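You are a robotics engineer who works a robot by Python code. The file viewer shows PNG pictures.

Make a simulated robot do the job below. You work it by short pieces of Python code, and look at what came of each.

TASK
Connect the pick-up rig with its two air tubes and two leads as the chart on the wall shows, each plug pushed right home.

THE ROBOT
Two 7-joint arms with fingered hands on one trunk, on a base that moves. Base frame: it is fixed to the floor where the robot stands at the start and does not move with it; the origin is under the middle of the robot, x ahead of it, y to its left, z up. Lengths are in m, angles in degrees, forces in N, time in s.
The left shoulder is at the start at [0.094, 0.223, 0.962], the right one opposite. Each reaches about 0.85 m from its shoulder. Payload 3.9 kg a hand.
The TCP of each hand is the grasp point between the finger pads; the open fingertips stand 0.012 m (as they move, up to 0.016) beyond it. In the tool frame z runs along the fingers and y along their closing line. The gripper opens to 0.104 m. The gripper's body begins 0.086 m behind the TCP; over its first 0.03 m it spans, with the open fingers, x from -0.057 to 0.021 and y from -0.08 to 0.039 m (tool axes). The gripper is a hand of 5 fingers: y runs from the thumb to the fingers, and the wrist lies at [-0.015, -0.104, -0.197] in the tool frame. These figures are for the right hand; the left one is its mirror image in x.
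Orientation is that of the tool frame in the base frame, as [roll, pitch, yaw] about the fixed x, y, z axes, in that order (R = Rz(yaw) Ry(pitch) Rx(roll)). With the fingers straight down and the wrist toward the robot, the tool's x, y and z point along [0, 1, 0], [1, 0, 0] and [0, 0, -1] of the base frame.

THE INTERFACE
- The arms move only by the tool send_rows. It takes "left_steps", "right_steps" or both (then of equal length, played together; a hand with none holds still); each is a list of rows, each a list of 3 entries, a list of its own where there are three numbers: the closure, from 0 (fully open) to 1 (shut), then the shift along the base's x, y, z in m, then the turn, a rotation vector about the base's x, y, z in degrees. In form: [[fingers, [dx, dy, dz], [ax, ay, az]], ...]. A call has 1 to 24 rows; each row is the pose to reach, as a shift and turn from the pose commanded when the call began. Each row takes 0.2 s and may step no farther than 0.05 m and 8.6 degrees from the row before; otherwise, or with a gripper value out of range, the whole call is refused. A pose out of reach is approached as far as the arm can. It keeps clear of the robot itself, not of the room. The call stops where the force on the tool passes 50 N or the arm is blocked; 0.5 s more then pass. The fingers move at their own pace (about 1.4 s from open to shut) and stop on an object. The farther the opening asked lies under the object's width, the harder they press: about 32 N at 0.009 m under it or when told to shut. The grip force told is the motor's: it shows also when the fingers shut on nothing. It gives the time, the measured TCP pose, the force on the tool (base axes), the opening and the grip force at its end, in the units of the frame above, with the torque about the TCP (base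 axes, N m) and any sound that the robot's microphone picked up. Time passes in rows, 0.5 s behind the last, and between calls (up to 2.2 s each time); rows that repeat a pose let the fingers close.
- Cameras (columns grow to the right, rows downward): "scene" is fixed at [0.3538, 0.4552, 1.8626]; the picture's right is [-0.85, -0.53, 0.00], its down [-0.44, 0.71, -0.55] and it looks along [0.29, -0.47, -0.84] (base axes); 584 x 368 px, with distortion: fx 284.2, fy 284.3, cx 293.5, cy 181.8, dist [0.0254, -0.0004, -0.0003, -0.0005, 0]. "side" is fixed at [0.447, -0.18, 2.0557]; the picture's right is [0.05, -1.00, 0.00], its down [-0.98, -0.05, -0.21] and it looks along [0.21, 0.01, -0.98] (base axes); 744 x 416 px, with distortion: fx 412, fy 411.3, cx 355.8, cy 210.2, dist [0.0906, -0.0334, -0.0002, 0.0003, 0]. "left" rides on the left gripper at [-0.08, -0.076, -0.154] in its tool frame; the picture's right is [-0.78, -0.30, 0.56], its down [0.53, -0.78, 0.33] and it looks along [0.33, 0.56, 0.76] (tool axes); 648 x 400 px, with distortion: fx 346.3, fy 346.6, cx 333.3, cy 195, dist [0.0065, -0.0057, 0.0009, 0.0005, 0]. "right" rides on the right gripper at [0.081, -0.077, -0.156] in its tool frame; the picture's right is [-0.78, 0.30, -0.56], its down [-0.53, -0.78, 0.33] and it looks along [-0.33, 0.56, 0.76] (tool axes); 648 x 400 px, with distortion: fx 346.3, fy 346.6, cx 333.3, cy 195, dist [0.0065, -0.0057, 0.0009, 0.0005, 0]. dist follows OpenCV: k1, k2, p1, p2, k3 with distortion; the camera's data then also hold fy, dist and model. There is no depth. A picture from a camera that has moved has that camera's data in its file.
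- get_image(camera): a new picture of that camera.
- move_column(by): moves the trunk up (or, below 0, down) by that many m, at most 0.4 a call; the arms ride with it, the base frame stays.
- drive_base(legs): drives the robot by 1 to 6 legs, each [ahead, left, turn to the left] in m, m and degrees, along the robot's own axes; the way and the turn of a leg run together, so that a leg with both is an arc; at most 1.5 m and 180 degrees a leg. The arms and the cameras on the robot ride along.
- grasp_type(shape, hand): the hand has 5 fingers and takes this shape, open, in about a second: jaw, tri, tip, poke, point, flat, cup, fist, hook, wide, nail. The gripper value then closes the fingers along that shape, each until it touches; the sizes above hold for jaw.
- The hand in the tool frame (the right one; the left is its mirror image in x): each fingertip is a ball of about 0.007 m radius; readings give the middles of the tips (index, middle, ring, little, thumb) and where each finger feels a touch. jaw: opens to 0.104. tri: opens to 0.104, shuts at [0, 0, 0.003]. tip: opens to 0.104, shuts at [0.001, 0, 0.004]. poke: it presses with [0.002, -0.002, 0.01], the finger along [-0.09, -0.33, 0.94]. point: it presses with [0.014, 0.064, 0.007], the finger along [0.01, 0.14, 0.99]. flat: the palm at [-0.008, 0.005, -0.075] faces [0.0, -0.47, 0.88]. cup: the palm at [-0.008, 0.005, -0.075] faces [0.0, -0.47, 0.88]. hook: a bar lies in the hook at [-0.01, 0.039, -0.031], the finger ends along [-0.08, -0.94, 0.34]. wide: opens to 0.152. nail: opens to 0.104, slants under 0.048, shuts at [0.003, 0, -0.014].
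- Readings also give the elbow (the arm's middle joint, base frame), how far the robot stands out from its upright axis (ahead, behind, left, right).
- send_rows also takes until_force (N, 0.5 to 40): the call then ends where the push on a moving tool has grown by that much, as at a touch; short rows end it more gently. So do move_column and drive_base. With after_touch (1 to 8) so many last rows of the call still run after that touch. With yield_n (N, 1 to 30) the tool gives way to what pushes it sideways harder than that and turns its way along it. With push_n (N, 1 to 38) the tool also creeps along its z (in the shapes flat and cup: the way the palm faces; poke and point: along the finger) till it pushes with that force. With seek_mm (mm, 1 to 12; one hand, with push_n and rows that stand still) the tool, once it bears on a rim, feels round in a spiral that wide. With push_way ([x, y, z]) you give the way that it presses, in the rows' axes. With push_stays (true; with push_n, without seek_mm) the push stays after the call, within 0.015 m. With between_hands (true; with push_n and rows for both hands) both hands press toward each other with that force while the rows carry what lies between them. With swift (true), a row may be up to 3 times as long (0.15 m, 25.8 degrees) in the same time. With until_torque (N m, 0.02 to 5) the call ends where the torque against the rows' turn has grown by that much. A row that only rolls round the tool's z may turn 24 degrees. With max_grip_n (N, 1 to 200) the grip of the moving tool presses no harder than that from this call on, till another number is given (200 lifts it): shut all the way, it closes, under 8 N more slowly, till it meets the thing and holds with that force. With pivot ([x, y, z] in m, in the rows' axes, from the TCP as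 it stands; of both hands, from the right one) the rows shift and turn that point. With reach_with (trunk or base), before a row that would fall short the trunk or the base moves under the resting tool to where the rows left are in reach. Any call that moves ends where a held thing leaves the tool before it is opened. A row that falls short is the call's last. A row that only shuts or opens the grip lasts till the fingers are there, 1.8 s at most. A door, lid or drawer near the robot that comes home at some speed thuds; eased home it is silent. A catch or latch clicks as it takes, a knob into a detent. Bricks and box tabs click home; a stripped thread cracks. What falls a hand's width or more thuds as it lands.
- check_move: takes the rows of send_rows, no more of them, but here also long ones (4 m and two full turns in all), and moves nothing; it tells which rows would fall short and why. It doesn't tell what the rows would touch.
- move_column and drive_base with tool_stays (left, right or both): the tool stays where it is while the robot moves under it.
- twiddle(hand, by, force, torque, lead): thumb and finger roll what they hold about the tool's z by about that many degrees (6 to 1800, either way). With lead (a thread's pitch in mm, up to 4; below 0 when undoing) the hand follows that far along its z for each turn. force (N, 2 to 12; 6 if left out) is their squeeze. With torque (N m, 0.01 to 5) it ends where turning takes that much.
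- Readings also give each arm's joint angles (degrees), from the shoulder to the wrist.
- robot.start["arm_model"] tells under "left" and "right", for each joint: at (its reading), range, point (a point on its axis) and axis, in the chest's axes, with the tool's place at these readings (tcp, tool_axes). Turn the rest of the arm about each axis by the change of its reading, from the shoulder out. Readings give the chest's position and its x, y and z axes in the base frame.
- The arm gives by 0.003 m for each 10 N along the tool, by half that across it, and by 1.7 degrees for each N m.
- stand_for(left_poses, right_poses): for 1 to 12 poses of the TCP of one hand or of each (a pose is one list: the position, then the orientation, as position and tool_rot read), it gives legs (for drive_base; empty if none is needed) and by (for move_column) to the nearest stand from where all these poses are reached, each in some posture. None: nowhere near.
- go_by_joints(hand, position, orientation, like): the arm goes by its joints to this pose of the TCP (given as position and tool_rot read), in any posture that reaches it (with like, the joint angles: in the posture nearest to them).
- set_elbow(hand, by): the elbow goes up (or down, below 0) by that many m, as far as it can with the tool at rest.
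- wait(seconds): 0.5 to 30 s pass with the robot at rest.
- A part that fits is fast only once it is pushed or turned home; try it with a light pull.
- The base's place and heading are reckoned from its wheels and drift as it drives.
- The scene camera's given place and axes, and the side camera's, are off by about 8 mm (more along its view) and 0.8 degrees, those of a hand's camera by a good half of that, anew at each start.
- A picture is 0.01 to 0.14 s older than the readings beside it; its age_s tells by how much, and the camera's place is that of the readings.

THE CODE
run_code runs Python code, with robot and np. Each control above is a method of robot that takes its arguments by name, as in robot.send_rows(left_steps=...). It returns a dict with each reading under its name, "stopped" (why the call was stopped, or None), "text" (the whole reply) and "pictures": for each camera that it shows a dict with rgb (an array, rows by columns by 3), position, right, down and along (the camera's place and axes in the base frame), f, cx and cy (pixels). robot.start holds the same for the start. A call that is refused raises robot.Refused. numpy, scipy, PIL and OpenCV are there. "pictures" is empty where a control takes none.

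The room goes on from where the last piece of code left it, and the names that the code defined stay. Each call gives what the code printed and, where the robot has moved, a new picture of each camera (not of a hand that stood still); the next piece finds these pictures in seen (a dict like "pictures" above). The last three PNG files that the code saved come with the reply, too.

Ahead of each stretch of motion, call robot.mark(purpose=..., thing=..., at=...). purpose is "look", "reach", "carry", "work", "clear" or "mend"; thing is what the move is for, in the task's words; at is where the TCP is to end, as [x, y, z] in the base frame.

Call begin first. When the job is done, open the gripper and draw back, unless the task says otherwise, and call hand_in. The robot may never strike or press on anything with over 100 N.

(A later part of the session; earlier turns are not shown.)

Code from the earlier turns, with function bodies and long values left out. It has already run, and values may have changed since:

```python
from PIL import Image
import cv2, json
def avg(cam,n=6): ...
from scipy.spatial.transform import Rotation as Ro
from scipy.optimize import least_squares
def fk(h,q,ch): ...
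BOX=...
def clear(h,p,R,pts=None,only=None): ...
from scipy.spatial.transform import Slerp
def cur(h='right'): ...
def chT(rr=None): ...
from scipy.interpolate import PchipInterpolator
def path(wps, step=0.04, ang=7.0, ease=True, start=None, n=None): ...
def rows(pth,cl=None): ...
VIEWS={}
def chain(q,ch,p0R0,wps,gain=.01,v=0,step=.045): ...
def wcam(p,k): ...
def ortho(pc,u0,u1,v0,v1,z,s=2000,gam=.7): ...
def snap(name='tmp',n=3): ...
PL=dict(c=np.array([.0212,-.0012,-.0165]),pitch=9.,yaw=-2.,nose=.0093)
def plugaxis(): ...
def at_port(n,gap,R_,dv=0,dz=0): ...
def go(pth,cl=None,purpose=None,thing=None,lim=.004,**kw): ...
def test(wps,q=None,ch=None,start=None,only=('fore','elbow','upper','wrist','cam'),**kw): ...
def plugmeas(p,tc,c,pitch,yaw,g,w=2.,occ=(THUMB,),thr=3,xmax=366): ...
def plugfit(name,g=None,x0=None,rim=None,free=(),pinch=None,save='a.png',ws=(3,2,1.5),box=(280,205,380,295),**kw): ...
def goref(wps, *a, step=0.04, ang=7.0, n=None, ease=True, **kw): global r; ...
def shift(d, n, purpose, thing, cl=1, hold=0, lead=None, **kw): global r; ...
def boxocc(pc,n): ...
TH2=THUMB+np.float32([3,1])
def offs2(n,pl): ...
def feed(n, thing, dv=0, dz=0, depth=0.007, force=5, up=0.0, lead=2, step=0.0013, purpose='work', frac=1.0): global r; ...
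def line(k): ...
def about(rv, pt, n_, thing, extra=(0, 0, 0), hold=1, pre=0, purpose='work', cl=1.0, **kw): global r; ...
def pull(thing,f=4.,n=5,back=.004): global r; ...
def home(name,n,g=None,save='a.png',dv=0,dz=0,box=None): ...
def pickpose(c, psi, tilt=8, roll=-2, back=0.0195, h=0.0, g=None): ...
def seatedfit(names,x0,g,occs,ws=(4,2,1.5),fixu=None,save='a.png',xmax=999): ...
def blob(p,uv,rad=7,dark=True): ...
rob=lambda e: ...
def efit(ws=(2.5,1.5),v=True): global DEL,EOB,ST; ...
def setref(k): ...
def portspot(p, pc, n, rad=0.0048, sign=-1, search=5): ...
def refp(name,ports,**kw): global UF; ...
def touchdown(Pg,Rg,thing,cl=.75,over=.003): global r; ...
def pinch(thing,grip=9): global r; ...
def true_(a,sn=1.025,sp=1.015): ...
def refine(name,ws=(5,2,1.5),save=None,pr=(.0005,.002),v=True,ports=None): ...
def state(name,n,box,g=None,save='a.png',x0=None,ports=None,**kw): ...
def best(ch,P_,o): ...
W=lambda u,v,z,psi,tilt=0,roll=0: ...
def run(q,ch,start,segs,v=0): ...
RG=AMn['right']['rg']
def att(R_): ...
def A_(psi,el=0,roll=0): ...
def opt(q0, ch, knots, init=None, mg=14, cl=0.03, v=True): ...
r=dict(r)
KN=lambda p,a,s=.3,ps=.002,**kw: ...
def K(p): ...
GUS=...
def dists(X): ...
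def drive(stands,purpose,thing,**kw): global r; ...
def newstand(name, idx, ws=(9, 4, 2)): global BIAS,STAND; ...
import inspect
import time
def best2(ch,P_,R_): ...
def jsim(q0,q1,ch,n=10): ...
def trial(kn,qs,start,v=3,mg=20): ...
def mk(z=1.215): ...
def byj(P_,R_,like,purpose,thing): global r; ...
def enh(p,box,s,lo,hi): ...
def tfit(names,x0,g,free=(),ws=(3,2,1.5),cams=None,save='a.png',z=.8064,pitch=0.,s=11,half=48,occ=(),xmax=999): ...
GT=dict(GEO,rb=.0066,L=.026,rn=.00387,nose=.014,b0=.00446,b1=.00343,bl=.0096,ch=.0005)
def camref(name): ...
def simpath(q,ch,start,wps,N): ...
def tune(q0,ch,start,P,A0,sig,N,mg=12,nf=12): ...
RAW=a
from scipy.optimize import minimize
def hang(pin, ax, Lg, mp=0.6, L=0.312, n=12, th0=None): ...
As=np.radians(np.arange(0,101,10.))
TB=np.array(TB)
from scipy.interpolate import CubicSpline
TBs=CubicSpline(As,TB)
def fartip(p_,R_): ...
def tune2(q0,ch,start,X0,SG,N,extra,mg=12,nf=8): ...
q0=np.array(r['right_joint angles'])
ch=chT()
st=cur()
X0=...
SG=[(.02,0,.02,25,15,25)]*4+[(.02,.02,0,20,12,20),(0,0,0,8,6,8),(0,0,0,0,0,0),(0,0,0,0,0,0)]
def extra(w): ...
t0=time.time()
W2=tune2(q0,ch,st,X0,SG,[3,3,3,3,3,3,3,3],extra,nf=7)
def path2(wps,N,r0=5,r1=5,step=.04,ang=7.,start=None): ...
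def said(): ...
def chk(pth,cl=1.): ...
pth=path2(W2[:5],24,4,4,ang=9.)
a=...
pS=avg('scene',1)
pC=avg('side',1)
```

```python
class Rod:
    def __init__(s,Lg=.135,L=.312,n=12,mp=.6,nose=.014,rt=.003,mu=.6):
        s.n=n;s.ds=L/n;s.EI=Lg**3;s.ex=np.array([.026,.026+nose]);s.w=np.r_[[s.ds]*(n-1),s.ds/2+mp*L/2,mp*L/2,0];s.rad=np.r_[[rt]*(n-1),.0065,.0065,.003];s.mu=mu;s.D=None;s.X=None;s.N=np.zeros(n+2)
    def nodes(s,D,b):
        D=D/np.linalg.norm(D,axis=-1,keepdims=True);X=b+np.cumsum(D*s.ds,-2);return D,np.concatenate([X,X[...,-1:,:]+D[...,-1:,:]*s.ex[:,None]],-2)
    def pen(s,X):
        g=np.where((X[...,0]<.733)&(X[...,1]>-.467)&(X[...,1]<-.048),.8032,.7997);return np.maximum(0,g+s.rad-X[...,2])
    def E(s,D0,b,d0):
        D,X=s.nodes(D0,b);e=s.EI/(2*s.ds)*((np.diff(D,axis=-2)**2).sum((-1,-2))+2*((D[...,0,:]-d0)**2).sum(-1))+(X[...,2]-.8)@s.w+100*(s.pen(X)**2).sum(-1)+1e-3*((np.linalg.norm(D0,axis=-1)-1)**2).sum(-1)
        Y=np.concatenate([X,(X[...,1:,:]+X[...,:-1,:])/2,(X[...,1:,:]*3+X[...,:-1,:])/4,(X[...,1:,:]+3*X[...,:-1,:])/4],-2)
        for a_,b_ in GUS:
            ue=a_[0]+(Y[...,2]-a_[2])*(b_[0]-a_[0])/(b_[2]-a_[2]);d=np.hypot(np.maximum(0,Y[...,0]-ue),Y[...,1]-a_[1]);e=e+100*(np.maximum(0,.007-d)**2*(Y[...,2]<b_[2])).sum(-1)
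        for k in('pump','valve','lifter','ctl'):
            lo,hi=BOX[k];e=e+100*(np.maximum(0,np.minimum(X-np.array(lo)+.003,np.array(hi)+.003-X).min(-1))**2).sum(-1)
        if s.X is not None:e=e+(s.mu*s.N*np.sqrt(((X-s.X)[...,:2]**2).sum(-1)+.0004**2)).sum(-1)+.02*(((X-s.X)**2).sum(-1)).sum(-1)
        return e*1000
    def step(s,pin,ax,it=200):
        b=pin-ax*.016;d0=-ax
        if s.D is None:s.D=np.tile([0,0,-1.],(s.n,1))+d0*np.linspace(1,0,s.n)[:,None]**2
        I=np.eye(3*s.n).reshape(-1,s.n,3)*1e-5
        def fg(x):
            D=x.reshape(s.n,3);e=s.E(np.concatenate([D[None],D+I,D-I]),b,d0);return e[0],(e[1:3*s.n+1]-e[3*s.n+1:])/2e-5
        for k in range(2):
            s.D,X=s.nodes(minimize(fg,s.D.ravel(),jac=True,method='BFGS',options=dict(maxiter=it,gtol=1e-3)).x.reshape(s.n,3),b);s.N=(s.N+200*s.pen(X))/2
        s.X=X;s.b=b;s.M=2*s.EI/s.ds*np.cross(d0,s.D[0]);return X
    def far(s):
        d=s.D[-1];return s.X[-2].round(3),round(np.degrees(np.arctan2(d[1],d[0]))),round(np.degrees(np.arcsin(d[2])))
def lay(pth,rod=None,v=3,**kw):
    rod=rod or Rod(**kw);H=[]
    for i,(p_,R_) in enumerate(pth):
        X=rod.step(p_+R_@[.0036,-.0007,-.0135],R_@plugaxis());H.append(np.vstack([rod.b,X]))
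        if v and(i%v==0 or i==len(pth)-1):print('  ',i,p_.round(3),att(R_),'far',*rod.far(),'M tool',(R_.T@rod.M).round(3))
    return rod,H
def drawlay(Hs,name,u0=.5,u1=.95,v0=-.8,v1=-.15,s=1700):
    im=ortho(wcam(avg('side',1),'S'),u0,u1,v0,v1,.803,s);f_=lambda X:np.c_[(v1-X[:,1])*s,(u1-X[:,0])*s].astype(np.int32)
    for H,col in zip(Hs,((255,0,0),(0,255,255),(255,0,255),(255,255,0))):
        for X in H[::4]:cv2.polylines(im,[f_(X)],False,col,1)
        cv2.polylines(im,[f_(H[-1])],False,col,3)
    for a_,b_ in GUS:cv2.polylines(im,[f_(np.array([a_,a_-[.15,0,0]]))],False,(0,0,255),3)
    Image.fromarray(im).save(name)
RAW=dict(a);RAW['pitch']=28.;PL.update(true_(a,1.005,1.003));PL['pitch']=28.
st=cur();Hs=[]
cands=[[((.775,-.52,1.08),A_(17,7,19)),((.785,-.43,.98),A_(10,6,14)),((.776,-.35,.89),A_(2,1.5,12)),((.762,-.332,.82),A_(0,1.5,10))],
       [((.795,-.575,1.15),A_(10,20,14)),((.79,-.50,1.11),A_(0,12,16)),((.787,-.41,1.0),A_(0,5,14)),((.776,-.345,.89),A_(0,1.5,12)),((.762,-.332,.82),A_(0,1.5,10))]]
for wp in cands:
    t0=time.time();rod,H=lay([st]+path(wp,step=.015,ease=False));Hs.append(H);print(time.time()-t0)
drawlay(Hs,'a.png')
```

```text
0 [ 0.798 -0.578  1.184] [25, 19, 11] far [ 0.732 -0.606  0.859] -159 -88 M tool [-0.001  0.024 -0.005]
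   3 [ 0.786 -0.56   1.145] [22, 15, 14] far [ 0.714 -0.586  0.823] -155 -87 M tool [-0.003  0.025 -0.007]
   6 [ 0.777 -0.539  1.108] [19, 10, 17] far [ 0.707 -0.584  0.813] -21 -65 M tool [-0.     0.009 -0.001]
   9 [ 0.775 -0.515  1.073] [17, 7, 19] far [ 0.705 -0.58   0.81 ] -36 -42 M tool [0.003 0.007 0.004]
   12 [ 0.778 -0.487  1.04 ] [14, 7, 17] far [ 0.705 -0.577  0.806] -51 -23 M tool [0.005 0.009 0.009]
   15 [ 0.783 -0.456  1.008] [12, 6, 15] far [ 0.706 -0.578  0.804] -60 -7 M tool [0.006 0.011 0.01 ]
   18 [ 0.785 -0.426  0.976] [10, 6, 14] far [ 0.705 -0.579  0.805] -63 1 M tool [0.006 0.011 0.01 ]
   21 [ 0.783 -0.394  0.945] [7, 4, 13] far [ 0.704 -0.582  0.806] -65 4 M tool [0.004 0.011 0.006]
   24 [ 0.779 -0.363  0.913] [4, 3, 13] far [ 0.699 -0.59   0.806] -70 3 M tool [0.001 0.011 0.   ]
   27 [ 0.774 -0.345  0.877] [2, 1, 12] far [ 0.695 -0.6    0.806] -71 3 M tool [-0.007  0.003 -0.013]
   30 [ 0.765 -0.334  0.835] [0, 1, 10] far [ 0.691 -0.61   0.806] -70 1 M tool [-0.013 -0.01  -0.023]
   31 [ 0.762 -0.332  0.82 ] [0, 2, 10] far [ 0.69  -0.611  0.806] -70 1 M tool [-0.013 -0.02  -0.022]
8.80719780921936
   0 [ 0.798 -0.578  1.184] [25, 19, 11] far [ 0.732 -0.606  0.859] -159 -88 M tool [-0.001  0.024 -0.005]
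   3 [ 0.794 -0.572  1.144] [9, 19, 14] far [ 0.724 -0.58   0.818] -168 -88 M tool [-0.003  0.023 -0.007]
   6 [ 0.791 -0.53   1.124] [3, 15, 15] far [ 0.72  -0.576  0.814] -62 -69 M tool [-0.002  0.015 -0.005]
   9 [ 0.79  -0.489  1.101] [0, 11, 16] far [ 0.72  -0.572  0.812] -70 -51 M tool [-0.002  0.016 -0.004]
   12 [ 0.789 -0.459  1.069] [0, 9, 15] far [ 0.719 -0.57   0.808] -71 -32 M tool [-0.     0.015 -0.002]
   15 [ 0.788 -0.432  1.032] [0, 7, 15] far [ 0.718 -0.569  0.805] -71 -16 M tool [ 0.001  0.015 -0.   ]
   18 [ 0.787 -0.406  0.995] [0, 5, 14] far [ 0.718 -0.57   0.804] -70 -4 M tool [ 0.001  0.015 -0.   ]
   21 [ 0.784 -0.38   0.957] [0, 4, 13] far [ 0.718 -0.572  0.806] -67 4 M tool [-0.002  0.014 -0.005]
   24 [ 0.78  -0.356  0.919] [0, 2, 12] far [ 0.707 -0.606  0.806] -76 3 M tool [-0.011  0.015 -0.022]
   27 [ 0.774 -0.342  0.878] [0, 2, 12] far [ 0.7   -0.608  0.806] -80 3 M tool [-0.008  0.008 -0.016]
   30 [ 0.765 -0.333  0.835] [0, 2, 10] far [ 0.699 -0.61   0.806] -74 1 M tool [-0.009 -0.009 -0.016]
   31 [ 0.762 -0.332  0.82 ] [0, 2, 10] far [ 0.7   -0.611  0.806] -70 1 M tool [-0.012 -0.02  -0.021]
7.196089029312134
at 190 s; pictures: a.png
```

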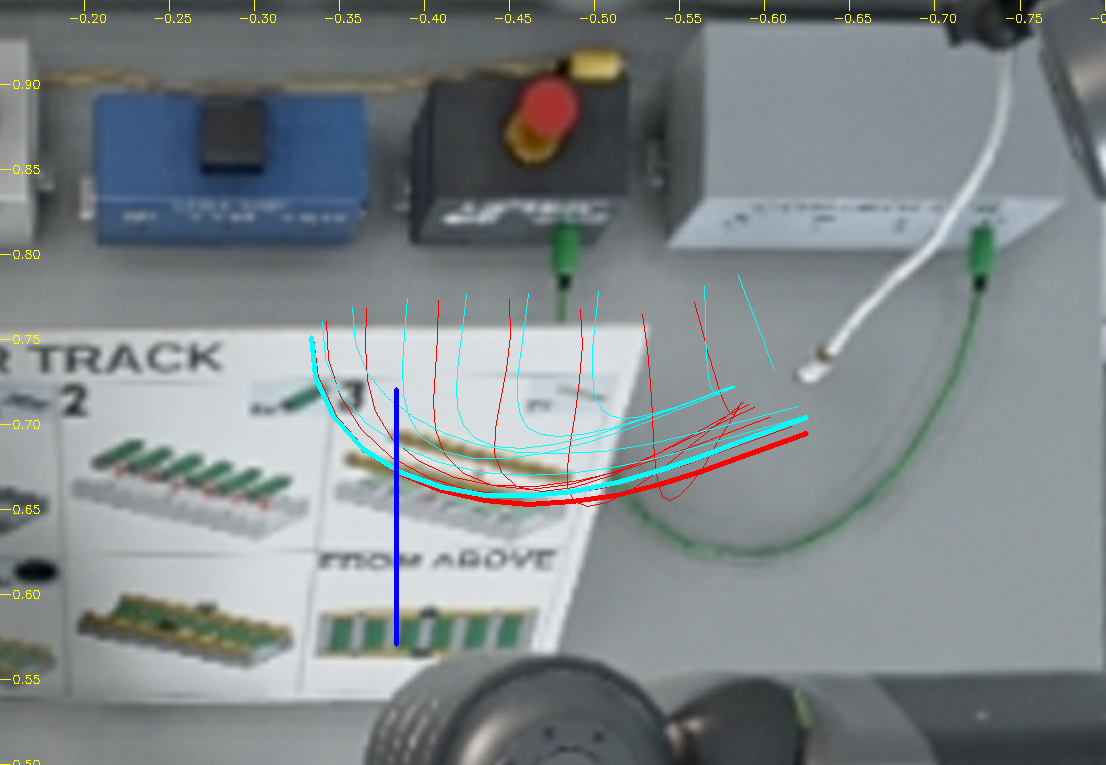

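```python
def E2(s,D0,b,d0):
    D,X=s.nodes(D0,b);e=s.EI/(2*s.ds)*((np.diff(D,axis=-2)**2).sum((-1,-2))+2*((D[...,0,:]-d0)**2).sum(-1))+(X[...,2]-.8)@s.w+100*(s.pen(X)**2).sum(-1)+1e-3*((np.linalg.norm(D0,axis=-1)-1)**2).sum(-1)
    Y=np.concatenate([np.broadcast_to(b,X[...,:1,:].shape),X],-2);A0_,B0_=Y[...,:-1,:],Y[...,1:,:]
    for a_,b_ in GUS:
        dv=B0_[...,1]-A0_[...,1];t=(a_[1]-A0_[...,1])/np.where(abs(dv)<1e-9,1e-9,dv);C_=A0_+np.clip(t,0,1)[...,None]*(B0_-A0_);ue=a_[0]+(C_[...,2]-a_[2])*(b_[0]-a_[0])/(b_[2]-a_[2])
        e=e+100*(np.maximum(0,ue+.005-C_[...,0])**2*((t>=0)&(t<1)&(C_[...,2]<b_[2]))).sum(-1)
    for k in('pump','valve','lifter','ctl'):
        lo,hi=BOX[k];e=e+100*(np.maximum(0,np.minimum(X-np.array(lo)+.003,np.array(hi)+.003-X).min(-1))**2).sum(-1)
    if s.X is not None:e=e+(s.mu*s.N*np.sqrt(((X-s.X)[...,:2]**2).sum(-1)+.0004**2)).sum(-1)+.02*(((X-s.X)**2).sum(-1)).sum(-1)
    return e*1000
Rod.E=E2;Hs=[]
wp=[((.795,-.58,1.15),A_(10,20,14)),((.79,-.50,1.11),A_(0,12,16)),((.787,-.41,1.0),A_(2,5,14)),((.778,-.345,.89),A_(5,1.5,12)),((.764,-.334,.82),A_(3,1.5,10))]
for mu in (.4,.9):
    rod,H=lay([st]+path(wp,step=.012,ease=False),mu=mu,v=4);Hs.append(H)
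drawlay(Hs,'a.png')
print(chain(np.array(r['right_joint angles']),chT(),st,wp,v=2))
```

```text
0 [ 0.798 -0.578  1.184] [25, 19, 11] far [ 0.732 -0.606  0.859] -159 -88 M tool [-0.001  0.024 -0.005]
   4 [ 0.794 -0.577  1.142] [8, 19, 14] far [ 0.723 -0.584  0.817] -172 -88 M tool [-0.003  0.023 -0.007]
   8 [ 0.791 -0.529  1.123] [3, 15, 16] far [ 0.72  -0.579  0.814] -65 -68 M tool [-0.002  0.015 -0.005]
   12 [ 0.789 -0.486  1.098] [0, 11, 16] far [ 0.719 -0.575  0.811] -72 -49 M tool [-0.002  0.016 -0.005]
   16 [ 0.789 -0.454  1.063] [1, 9, 15] far [ 0.717 -0.574  0.808] -72 -29 M tool [-0.     0.016 -0.002]
   20 [ 0.788 -0.425  1.023] [2, 6, 14] far [ 0.717 -0.574  0.805] -71 -13 M tool [ 0.     0.016 -0.001]
   24 [ 0.786 -0.398  0.983] [2, 4, 14] far [ 0.716 -0.578  0.805] -70 -2 M tool [-0.     0.015 -0.002]
   28 [ 0.783 -0.369  0.943] [4, 3, 13] far [ 0.713 -0.586  0.806] -71 3 M tool [-0.002  0.013 -0.006]
   32 [ 0.779 -0.348  0.901] [5, 2, 12] far [ 0.695 -0.616  0.806] -82 3 M tool [-0.012  0.011 -0.024]
   36 [ 0.772 -0.338  0.856] [4, 1, 11] far [ 0.68  -0.638  0.806] -90 2 M tool [-0.024  0.005 -0.046]
   39 [ 0.764 -0.334  0.82 ] [3, 2, 10] far [ 0.674 -0.65   0.806] -96 2 M tool [-0.036 -0.01  -0.066]
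   0 [ 0.798 -0.578  1.184] [25, 19, 11] far [ 0.732 -0.606  0.859] -159 -88 M tool [-0.001  0.024 -0.005]
   4 [ 0.794 -0.577  1.142] [8, 19, 14] far [ 0.723 -0.584  0.817] -172 -88 M tool [-0.003  0.023 -0.007]
   8 [ 0.791 -0.529  1.123] [3, 15, 16] far [ 0.72  -0.579  0.814] -65 -68 M tool [-0.002  0.015 -0.005]
   12 [ 0.789 -0.486  1.098] [0, 11, 16] far [ 0.719 -0.575  0.811] -71 -49 M tool [-0.002  0.016 -0.005]
   16 [ 0.789 -0.454  1.063] [1, 9, 15] far [ 0.718 -0.573  0.808] -71 -29 M tool [-0.     0.015 -0.002]
   20 [ 0.788 -0.425  1.023] [2, 6, 14] far [ 0.718 -0.572  0.805] -71 -13 M tool [ 0.001  0.015 -0.   ]
   24 [ 0.786 -0.398  0.983] [2, 4, 14] far [ 0.717 -0.573  0.805] -69 -1 M tool [0.001 0.015 0.   ]
   28 [ 0.783 -0.369  0.943] [4, 3, 13] far [ 0.719 -0.574  0.806] -64 4 M tool [-0.003  0.009 -0.006]
   32 [ 0.779 -0.348  0.901] [5, 2, 12] far [ 0.714 -0.604  0.806] -65 3 M tool [-0.013  0.01  -0.026]
   36 [ 0.772 -0.338  0.856] [4, 1, 11] far [ 0.7   -0.633  0.806] -76 2 M tool [-0.024  0.006 -0.045]
   39 [ 0.764 -0.334  0.82 ] [3, 2, 10] far [ 0.693 -0.649  0.806] -83 2 M tool [-0.034 -0.009 -0.064]
Traceback (most recent call last):
  File "code30", line 13, in chain
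    q=simq('right',q,[(ch,p_,R_)],gain);p,R,pts,axs=fk('right',q,ch);c_=clear('right',p,R,pts,only=('fore','elbow','upper','wrist','cam'));worst=min(worst,c_)
  File "code24", line 5, in simq
    q,e=ik(h,q,ch_,p_,R_)
        ~~^^^^^^^^^^^^^^^
  File "code8", line 20, in ik
    p,R,pts,axs=fk(h,q,ch);e=np.r_[P_-p,.3*Ro.from_matrix(R_@R.T).as_rotvec()]
                ~~^^^^^^^^
  File "code8", line 13, in fk
    p=m['p'][i];pts[i]=R@p+t;axs[i]=R@m['a'][i];Ri=rod(m['a'][i],dq[i]);t=R@(p-Ri@p)+t;R=R@Ri
                                                   ~~~^^^^^^^^^^^^^^^^^
TypeError: 'Rod' object is not callable
at 190 s; pictures: a.png
```

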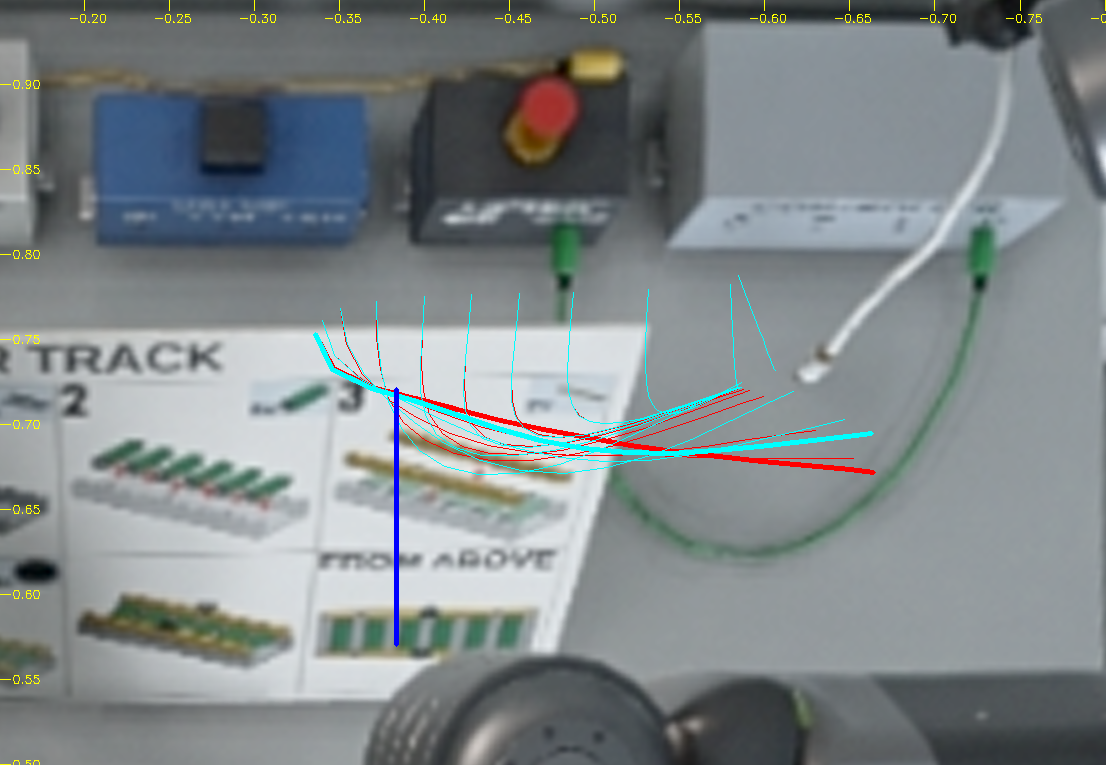

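```python
def rod(a,t):
    Kx=np.array([[0,-a[2],a[1]],[a[2],0,-a[0]],[-a[1],a[0],0]]);return np.eye(3)+np.sin(t)*Kx+(1-np.cos(t))*Kx@Kx
print(fk('right',r['right_joint angles'],chT())[0],cur()[0])
wp=[((.808,-.583,1.15),A_(10,20,14)),((.80,-.50,1.11),A_(0,12,16)),((.79,-.41,1.0),A_(3,5,14)),((.782,-.352,.91),A_(6,2,13)),((.772,-.337,.86),A_(7,1.5,11))]
print(chain(np.array(r['right_joint angles']),chT(),st,wp,v=2))
rd,H=lay([st]+path(wp+[((.767,-.333,.795),A_(7,3,2))],step=.012,ease=False),mu=.7,v=4)
for el in (2,4):
  for psi in (0,8,15):
    for v_ in (-.325,-.335):
        Pd,Rd=pickpose((.803-.014*np.cos(np.radians(psi)),v_),psi,el,0);print(el,psi,Pd.round(3),clear('right',Pd,Rd),clear('right',Pd,Rd,only=('wrist',)))
```

```text
[ 0.7975 -0.5816  1.1853] [ 0.7982 -0.5782  1.1845]
   0 [ 0.8  -0.58  1.18] [ 100.  139.  -67.  128. -108.  105.  -81.] [ 0.48 -0.7   1.23] (0.11, 'cam', 'wall')
   2 [ 0.81 -0.57  1.14] [  98.  137.  -74.  129. -111.  105.  -64.] [ 0.49 -0.7   1.23] (0.09, 'cam', 'wall')
   4 [ 0.8  -0.49  1.11] [  94.  123.  -80.  133. -105.  112.  -37.] [ 0.56 -0.69  1.25] (0.072, 'cam', 'wall')
   6 [ 0.79 -0.44  1.05] [  89.  114.  -90.  135. -106.  107.  -25.] [ 0.62 -0.67  1.26] (0.066, 'cam', 'wall')
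   8 [ 0.79 -0.4   0.98] [  83.  102.  -99.  132. -110.   99.  -14.] [ 0.67 -0.63  1.26] (0.062, 'cam', 'wall')
   10 [ 0.78 -0.35  0.91] [  76.   88. -105.  126. -113.   91.   -6.] [ 0.73 -0.58  1.25] (0.04, 'wrist', 'sheet')
   12 [ 0.77 -0.34  0.86] [  70.   79. -108.  121. -117.   87.   -0.] [ 0.75 -0.54  1.23] (0.005, 'wrist', 'sheet')
(array([  70.2206,   79.0599, -108.2676,  120.8736, -116.7756,   86.7362,   -0.3958]), (0.005, 'wrist', 'sheet'), 3, np.float64(0.0))
   0 [ 0.798 -0.578  1.184] [25, 19, 11] far [ 0.732 -0.606  0.859] -159 -88 M tool [-0.001  0.024 -0.005]
   4 [ 0.808 -0.581  1.144] [9, 19, 14] far [ 0.737 -0.588  0.818] -172 -88 M tool [-0.003  0.023 -0.007]
   8 [ 0.804 -0.536  1.125] [4, 15, 15] far [ 0.734 -0.583  0.814] -64 -69 M tool [-0.002  0.015 -0.005]
   12 [ 0.799 -0.49   1.102] [0, 11, 16] far [ 0.733 -0.58   0.812] -71 -51 M tool [-0.002  0.017 -0.006]
   16 [ 0.796 -0.459  1.068] [1, 9, 15] far [ 0.731 -0.577  0.808] -70 -32 M tool [-0.001  0.016 -0.003]
   20 [ 0.792 -0.43   1.029] [2, 7, 14] far [ 0.731 -0.577  0.805] -69 -15 M tool [ 0.     0.016 -0.001]
   24 [ 0.789 -0.402  0.99 ] [3, 5, 14] far [ 0.73  -0.577  0.804] -67 -3 M tool [-0.     0.015 -0.002]
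   28 [ 0.786 -0.374  0.951] [5, 3, 13] far [ 0.73  -0.578  0.806] -66 3 M tool [-0.001  0.014 -0.003]
   32 [ 0.782 -0.352  0.91 ] [6, 2, 13] far [ 0.727 -0.6    0.806] -65 3 M tool [-0.009  0.01  -0.018]
   36 [ 0.773 -0.338  0.865] [7, 2, 11] far [ 0.715 -0.631  0.806] -75 2 M tool [-0.02   0.008 -0.038]
   40 [ 0.768 -0.334  0.819] [7, 2, 5] far [ 0.708 -0.649  0.806] -80 2 M tool [-0.03  -0.011 -0.056]
   42 [ 0.767 -0.333  0.795] [7, 3, 2] far [ 0.706 -0.653  0.806] -84 2 M tool [-0.037 -0.069 -0.063]
2 0 [ 0.766 -0.326  0.793] (0.007, 'hand', 'plate') (0.037, 'wrist', 'sheet')
2 0 [ 0.766 -0.336  0.793] (0.007, 'hand', 'plate') (0.037, 'wrist', 'sheet')
2 8 [ 0.767 -0.329  0.793] (0.008, 'hand', 'plate') (0.025, 'wrist', 'sheet')
2 8 [ 0.767 -0.339  0.793] (0.005, 'hand', 'gusset1') (0.025, 'wrist', 'sheet')
2 15 [ 0.768 -0.332  0.793] (0.009, 'hand', 'table') (0.015, 'wrist', 'sheet')
2 15 [ 0.768 -0.342  0.793] (0.006, 'hand', 'gusset1') (0.015, 'wrist', 'sheet')
4 0 [ 0.767 -0.326  0.793] (0.006, 'hand', 'plate') (0.032, 'wrist', 'sheet')
4 0 [ 0.767 -0.336  0.793] (0.006, 'hand', 'plate') (0.032, 'wrist', 'sheet')
4 8 [ 0.767 -0.329  0.793] (0.007, 'hand', 'plate') (0.02, 'wrist', 'sheet')
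4 8 [ 0.767 -0.339  0.793] (0.003, 'hand', 'gusset1') (0.02, 'wrist', 'sheet')
4 15 [ 0.768 -0.331  0.793] (0.008, 'hand', 'table') (0.01, 'wrist', 'sheet')
4 15 [ 0.768 -0.341  0.793] (0.004, 'hand', 'gusset1') (0.01, 'wrist', 'sheet')
at 190 s; pictures: none, as the robot has not moved
```

```python
wp=[((.808,-.583,1.15),A_(10,20,14)),((.80,-.50,1.11),A_(1,13,16)),((.79,-.41,1.0),A_(2,5,14)),((.78,-.352,.91),A_(1,1,12)),((.768,-.333,.845),A_(0,0,8))]
test(wp);pth=path2(wp,22,3,4);chk(pth)
go(pth,[1.]*len(pth),'carry','white tube to VALVE OUT');said()
snap('w8',4);refine('w8',save='b.png')
a,_=plugfit('w8',GT,np.r_[RAW['c'],RAW['pitch'],RAW['yaw']],occ=(TH2,),xmax=363,box=(270,200,380,295),ws=(8,6,4,3,2,1.5))
pC=avg('side',2);Image.fromarray(pC['rgb']).crop((340,90,560,290)).resize((1100,1000),Image.BICUBIC).save('c.png')
```

```text
rows 14 q [  69.   74. -108.  116. -112.   88.    5.] el [ 0.76 -0.51  1.22] (0.015, 'wrist', 'sheet') (0.015, 'wrist', 'sheet') miss 0.000
   max step 0.033 turn 4.7
   check: every row is in reach
right fingertips at the last pose, as now bent (base frame): [[0.792, -0.29, 0.857], [0.78, -0.286, 0.902], [0.763, -0.286, 0.91], [0.751, -0.286, 0.915], [0.79, -0.267, 0.861]]
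t 194.9 stopped None | pos [0.7862, -0.2791, 0.8452] T [ 0.7665 -0.3293  0.8452] rot [-172.1, 0.0, 3.5] F [-0.4, 0.1, 0.1] w 0.0072 14.1 q [51.8, 75.7, -88.4, 116.8, -114.4, 92.5, 3.6] el [0.7871, -0.4671, 1.1955] chest [0.2958, -0.2219, 1.2594]
    right_touch : [[0.0028, 0.0049, -0.0134], None, None, None, [0.0026, -0.0089, -0.0141]]
    right joints allow a turn about the tool's z of : [200.0, -60.0]
   now [ 0.7673 -0.3327  0.8452] aim [ 0.768 -0.333  0.845] elbow [ 0.75 -0.53  1.2 ] (0.013, 'wrist', 'sheet')
    []
w8 TCP [ 0.7675 -0.3321  0.8448] vs readings [-0.1  0.5 -0.4] sd [0.1 0.2 0.2] rot [-0.05  0.02  0.12] [('v001', 11, -0.1), ('v101', 8, 0.1), ('v111', 25, -0.2), ('l101', 9, -0.4), ('l201', 14, -0.0), ('l211', 15, 0.1)] {}
w8 c [ 0.0225 -0.0034 -0.0218] pitch 22.4(0.6) yaw -7.2 {} at pinch [ 0.0027 -0.0009 -0.0135] felt [ 0.0027 -0.0022 -0.0142] tip [ 0.0354 -0.005  -0.0271] rms 0.96
at 198 s; pictures: scene, right, side, b.png, a.png, c.png
```

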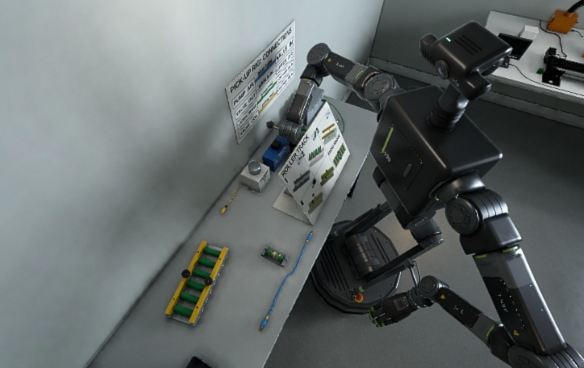

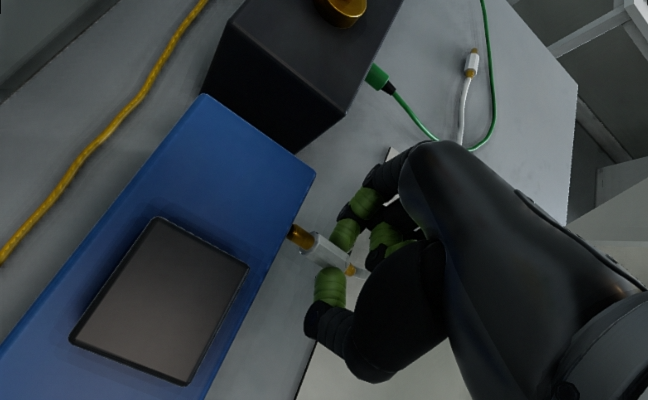

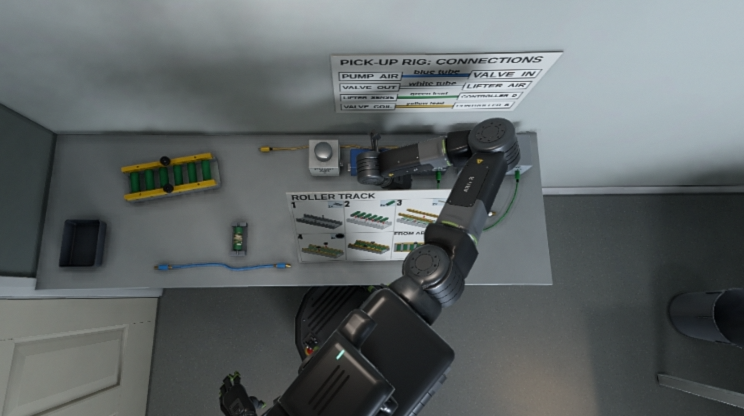

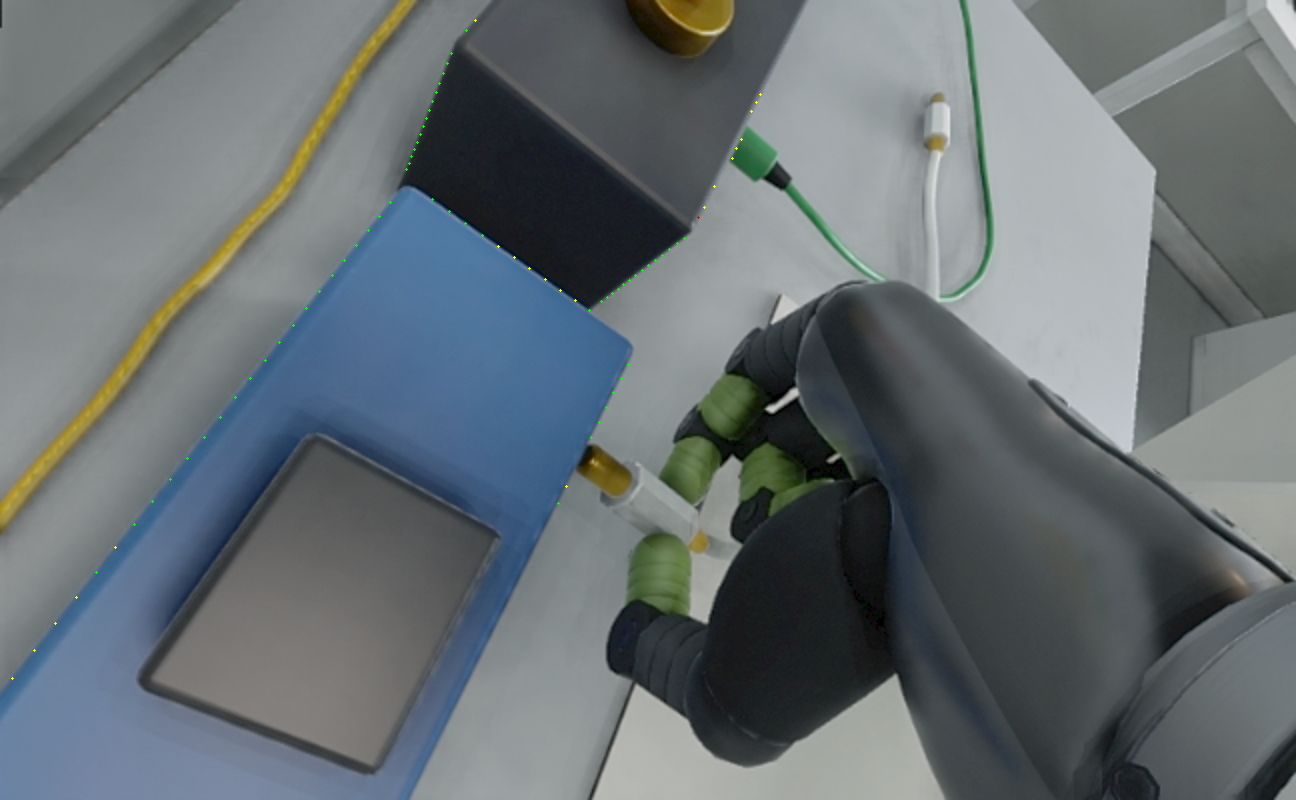

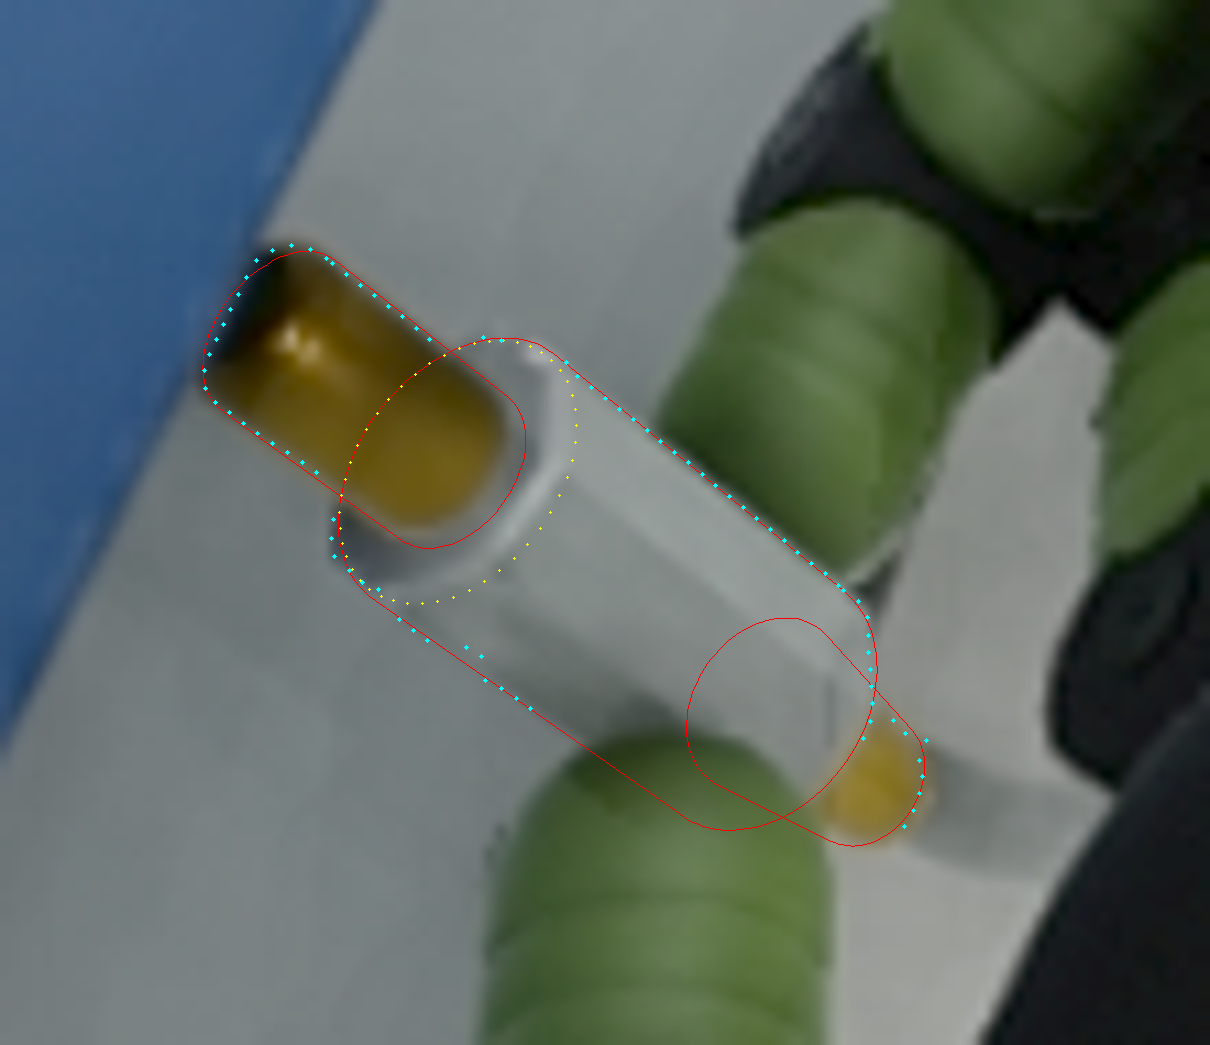

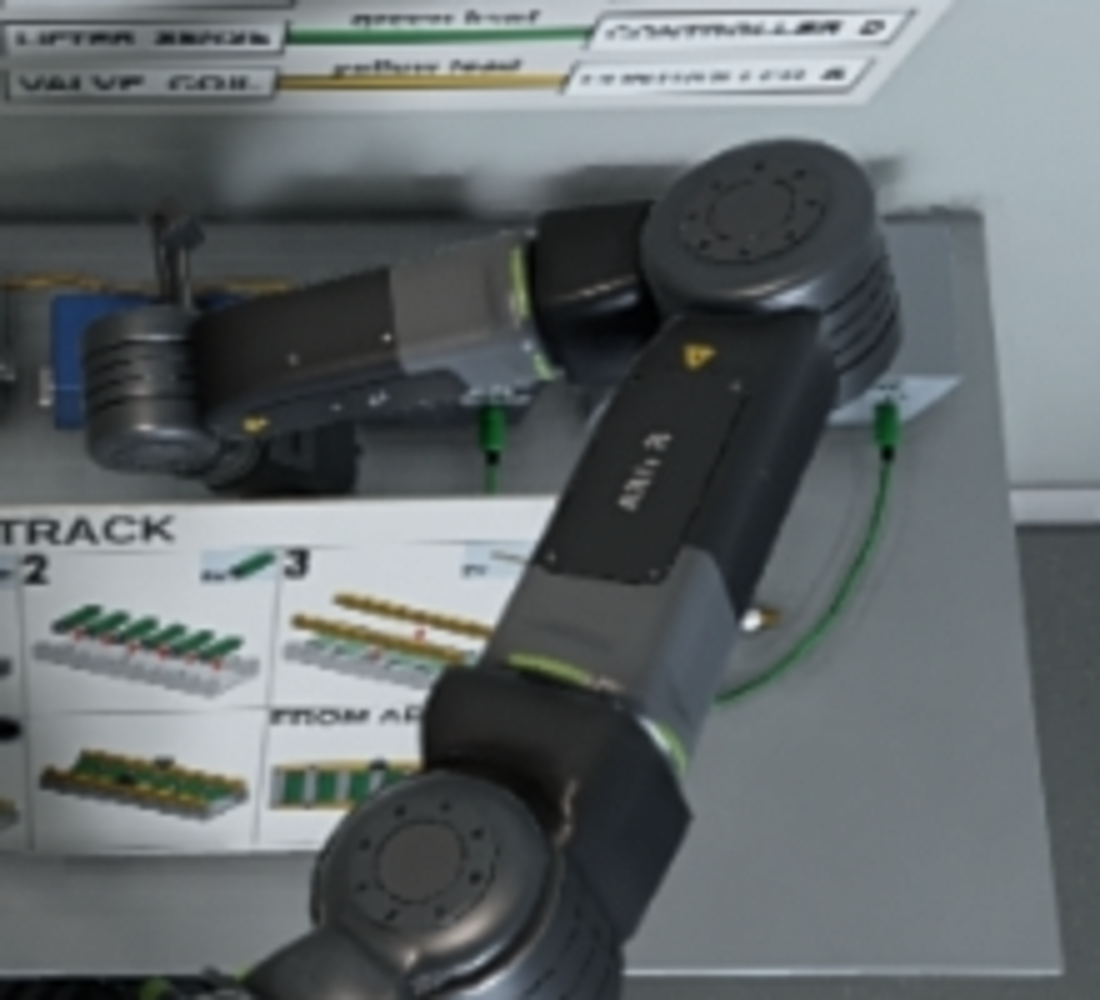

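```python
a,_=plugfit('w8',GT,np.r_[.024,-.0036,-.0225,22,-7],occ=(TH2,boxocc(VIEWS['w8']['pc'],'valve')),xmax=363,box=(270,200,380,295),ws=(3,2,1.5),save=None)
Rd=A_(0,3,1);Pd=np.array([.762,-.328,.7925]);print(clear('right',Pd,Rd),clear('right',Pd,Rd,only=('cam',)),clear('right',Pd,Rd,only=('wrist',)))
goref([(np.array([.764,-.330,.828]),A_(0,1,5)),(Pd+[0,0,.016],Rd)],1.,'mend','white tube',step=.014,n=3,max_grip_n=10)
shift([0,0,-.017],5,'mend','white tube',until_force=4)
snap('w9',4);refine('w9')
a,_=plugfit('w9',GT,np.r_[.025,-.003,-.0145,3,-7],occ=(TH2,boxocc(VIEWS['w9']['pc'],'valve')),xmax=363,box=(270,200,380,295),ws=(8,6,4,3,2,1.5))
```

```text
w8 c [ 0.0228 -0.0033 -0.0216] pitch 21.5(0.7) yaw -6.8 {} at pinch [ 0.0027 -0.0009 -0.0136] felt [ 0.0027 -0.0022 -0.0142] tip [ 0.0357 -0.0048 -0.0267] rms 0.88
(0.005, 'hand', 'plate') (0.027, 'cam', 'coil') (0.029, 'wrist', 'sheet')
t 198.6 stopped None | pos [0.7806, -0.2749, 0.8081] T [ 0.7612 -0.3248  0.8081] rot [-178.9, -3.1, 4.1] F [1.3, 0.5, 0.2] w 0.0071 10.0 q [50.5, 66.6, -93.2, 110.4, -118.7, 96.0, 9.7] el [0.7923, -0.4305, 1.1671] chest [0.2963, -0.2215, 1.2616]
    right_touch : [[0.0024, 0.0051, -0.0136], None, None, None, [0.0018, -0.0085, -0.015]]
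    right joints allow a turn about the tool's z of : [170.0, -60.0]
   now [ 0.762  -0.3282  0.8081] aim [ 0.762  -0.328   0.8085] elbow [ 0.76 -0.49  1.17] (0.017, 'fore', 'sheet')
t 200.5 stopped stopped in row 5 (right hand): the force on the tool changed by as much as was asked; the commanded pose now lies on the row's line, as far along as the tool got | pos [0.782, -0.2748, 0.794] T [ 0.7626 -0.3247  0.794 ] rot [-178.9, -3.1, 4.1] F [1.0, 0.1, 1.3] w 0.0072 9.8 q [49.2, 65.1, -93.6, 107.9, -119.7, 94.3, 9.5] el [0.7884, -0.4241, 1.1615] chest [0.2962, -0.2215, 1.2616]
    right_touch : [[0.0023, 0.0064, -0.0132], None, None, None, [0.003, -0.0089, -0.0148]]
    right joints allow a turn about the tool's z of : [170.0, -60.0]
    stopped in row 5 (right hand) : the force on the tool changed by as much as was asked; the commanded pose now lies on the row's line, as far along as the tool got
   F table [1.  0.  1.3] ["stopped in row 5 (right hand): the force on the tool changed by as much as was asked; the commanded pose now lies on the row's line, as far along as the tool got"]
w9 TCP [ 0.7635 -0.3276  0.7934] vs readings [-0.1  0.4 -0.5] sd [0.2 0.4 0.3] rot [-0.03  0.03  0.01] [('v001', 9, -0.0), ('l101', 6, -0.0), ('l201', 6, 0.0)] {}
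w9 c [ 0.0245 -0.0068 -0.0175] pitch 5.4(1.2) yaw -13.3 {} at pinch [ 0.0026 -0.0016 -0.0154] felt [ 0.0026 -0.0018 -0.0142] tip [ 0.0381 -0.01   -0.0189] rms 0.77
at 201 s; pictures: scene, right, side, a.png
```

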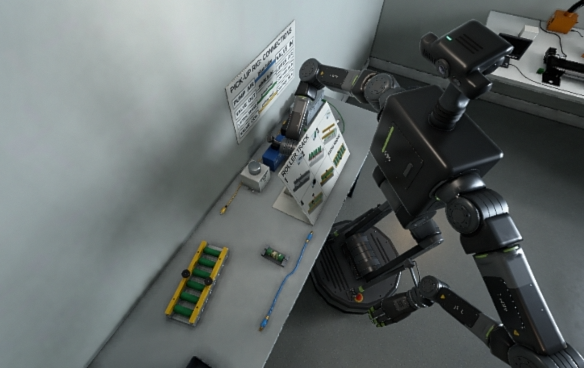

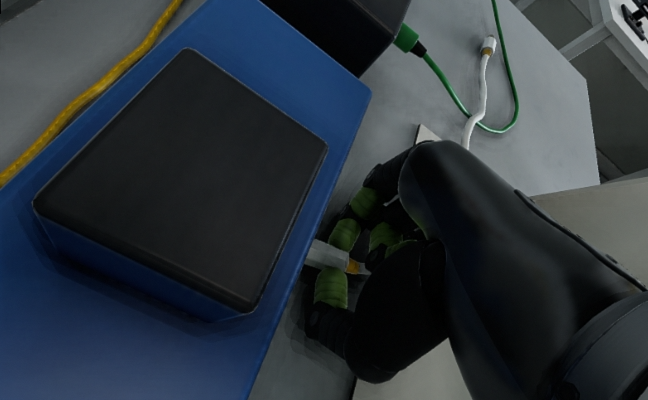

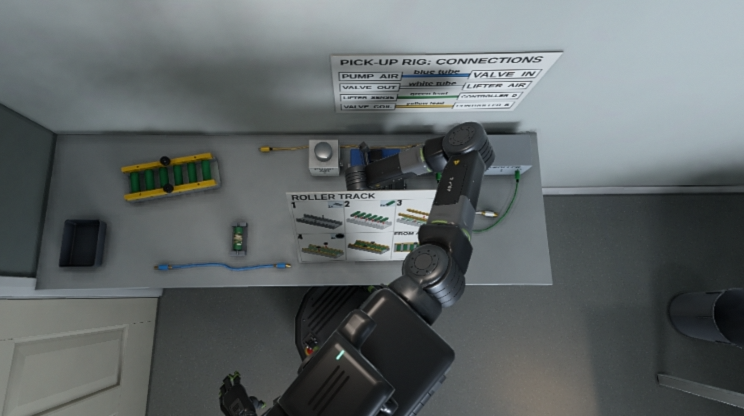

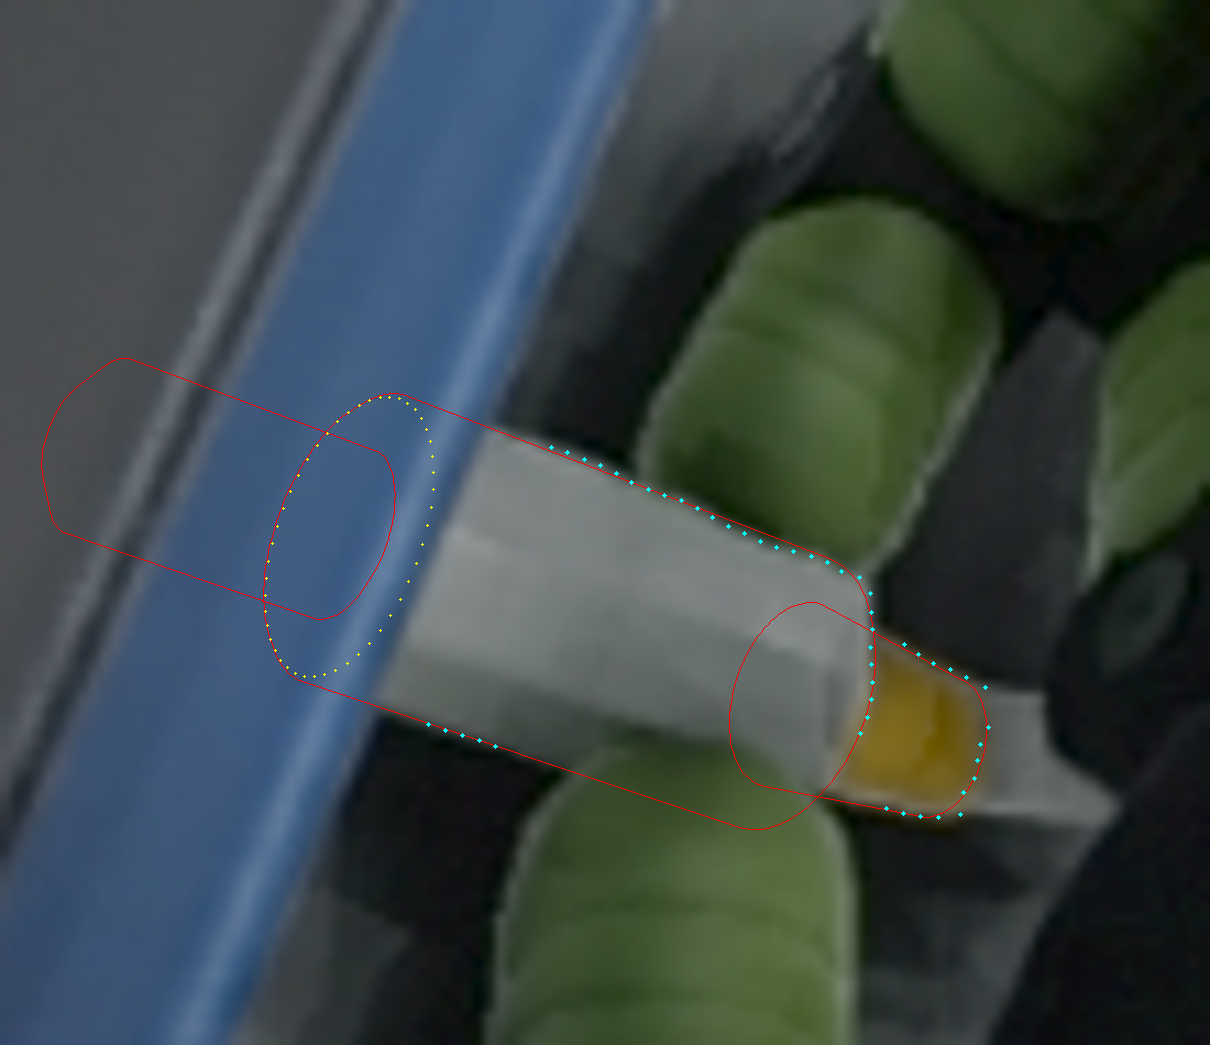

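```python
src=inspect.getsource(plugmeas).replace("and not(k=='body' and j=='boot'))","and not(k=='body' and j=='boot') and not(k=='nose' and j=='body' and BASE[0]))");print('BASE[0]' in src)
BASE=[True];exec(src)
for k,x0 in (('w4',np.r_[.0231,-.0013,-.0136,-1,-2]),('w6',np.r_[.0213,-.0027,-.0205,22,-7]),('w7',np.r_[.022,-.0015,-.0228,26,-3])):
    _=plugfit(k,GT,x0,occ=(TH2,),xmax=363,box=(270,200,380,295),ws=(3,2,1.5),save='b.png' if k=='w4' else None,pinch=np.array([.0036,-.0007,-.014]))
_=plugfit('w8',GT,np.r_[.024,-.0036,-.0225,22,-7],occ=(TH2,boxocc(VIEWS['w8']['pc'],'valve')),xmax=363,box=(270,200,380,295),ws=(3,2,1.5),save='c.png')
RAW=a;PL.update(true_(a,1.005,1.003));print(PL)
Ri=A_(-12,-3.5,8);Pi=at_port('VO',.009,Ri);print(Pi,Ri@plugaxis());test([(Pi,Ri)]);print(clear('right',Pi+[.023,0,0],Ri))
```

```text
True
w4 c [ 0.0231 -0.0015 -0.0141] pitch 0.5(0.6) yaw -2.7 {} at pinch [ 0.0036 -0.0006 -0.014 ] felt [ 0.0036 -0.0007 -0.014 ] tip [ 0.0371 -0.0022 -0.0142] rms 0.59
w6 c [ 0.0213 -0.0027 -0.0206] pitch 22.5(0.3) yaw -6.7 {} at pinch [ 0.0036 -0.0006 -0.0131] felt [ 0.0036 -0.0007 -0.014 ] tip [ 0.0342 -0.0042 -0.0259] rms 0.64
w7 c [ 0.022  -0.0015 -0.0227] pitch 26.3(0.6) yaw -3.2 {} at pinch [ 0.0036 -0.0004 -0.0136] felt [ 0.0036 -0.0007 -0.014 ] tip [ 0.0345 -0.0022 -0.0289] rms 0.96
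w8 c [ 0.0229 -0.0025 -0.0202] pitch 19.8(0.6) yaw -5.7 {} at pinch [ 0.0027 -0.0005 -0.0129] felt [ 0.0027 -0.0022 -0.0142] tip [ 0.036  -0.0038 -0.025 ] rms 1.05
{'c': array([ 0.0243, -0.0065, -0.0169]), 'pitch': np.float64(4.97977736386281), 'yaw': np.float64(-13.135426677732251), 'nose': 0.014}
[ 0.7587 -0.3309  0.8225] [0.9983 0.0047 0.058 ]
   rows 4 q [  49.   73.  -87.  110. -107.   89.    9.] el [ 0.75 -0.52  1.19] (0.024, 'fore', 'sheet') (0.012, 'hand', 'plate') miss 0.000
(-0.001, 'hand', 'valve')
at 201 s; pictures: b.png, c.png
```

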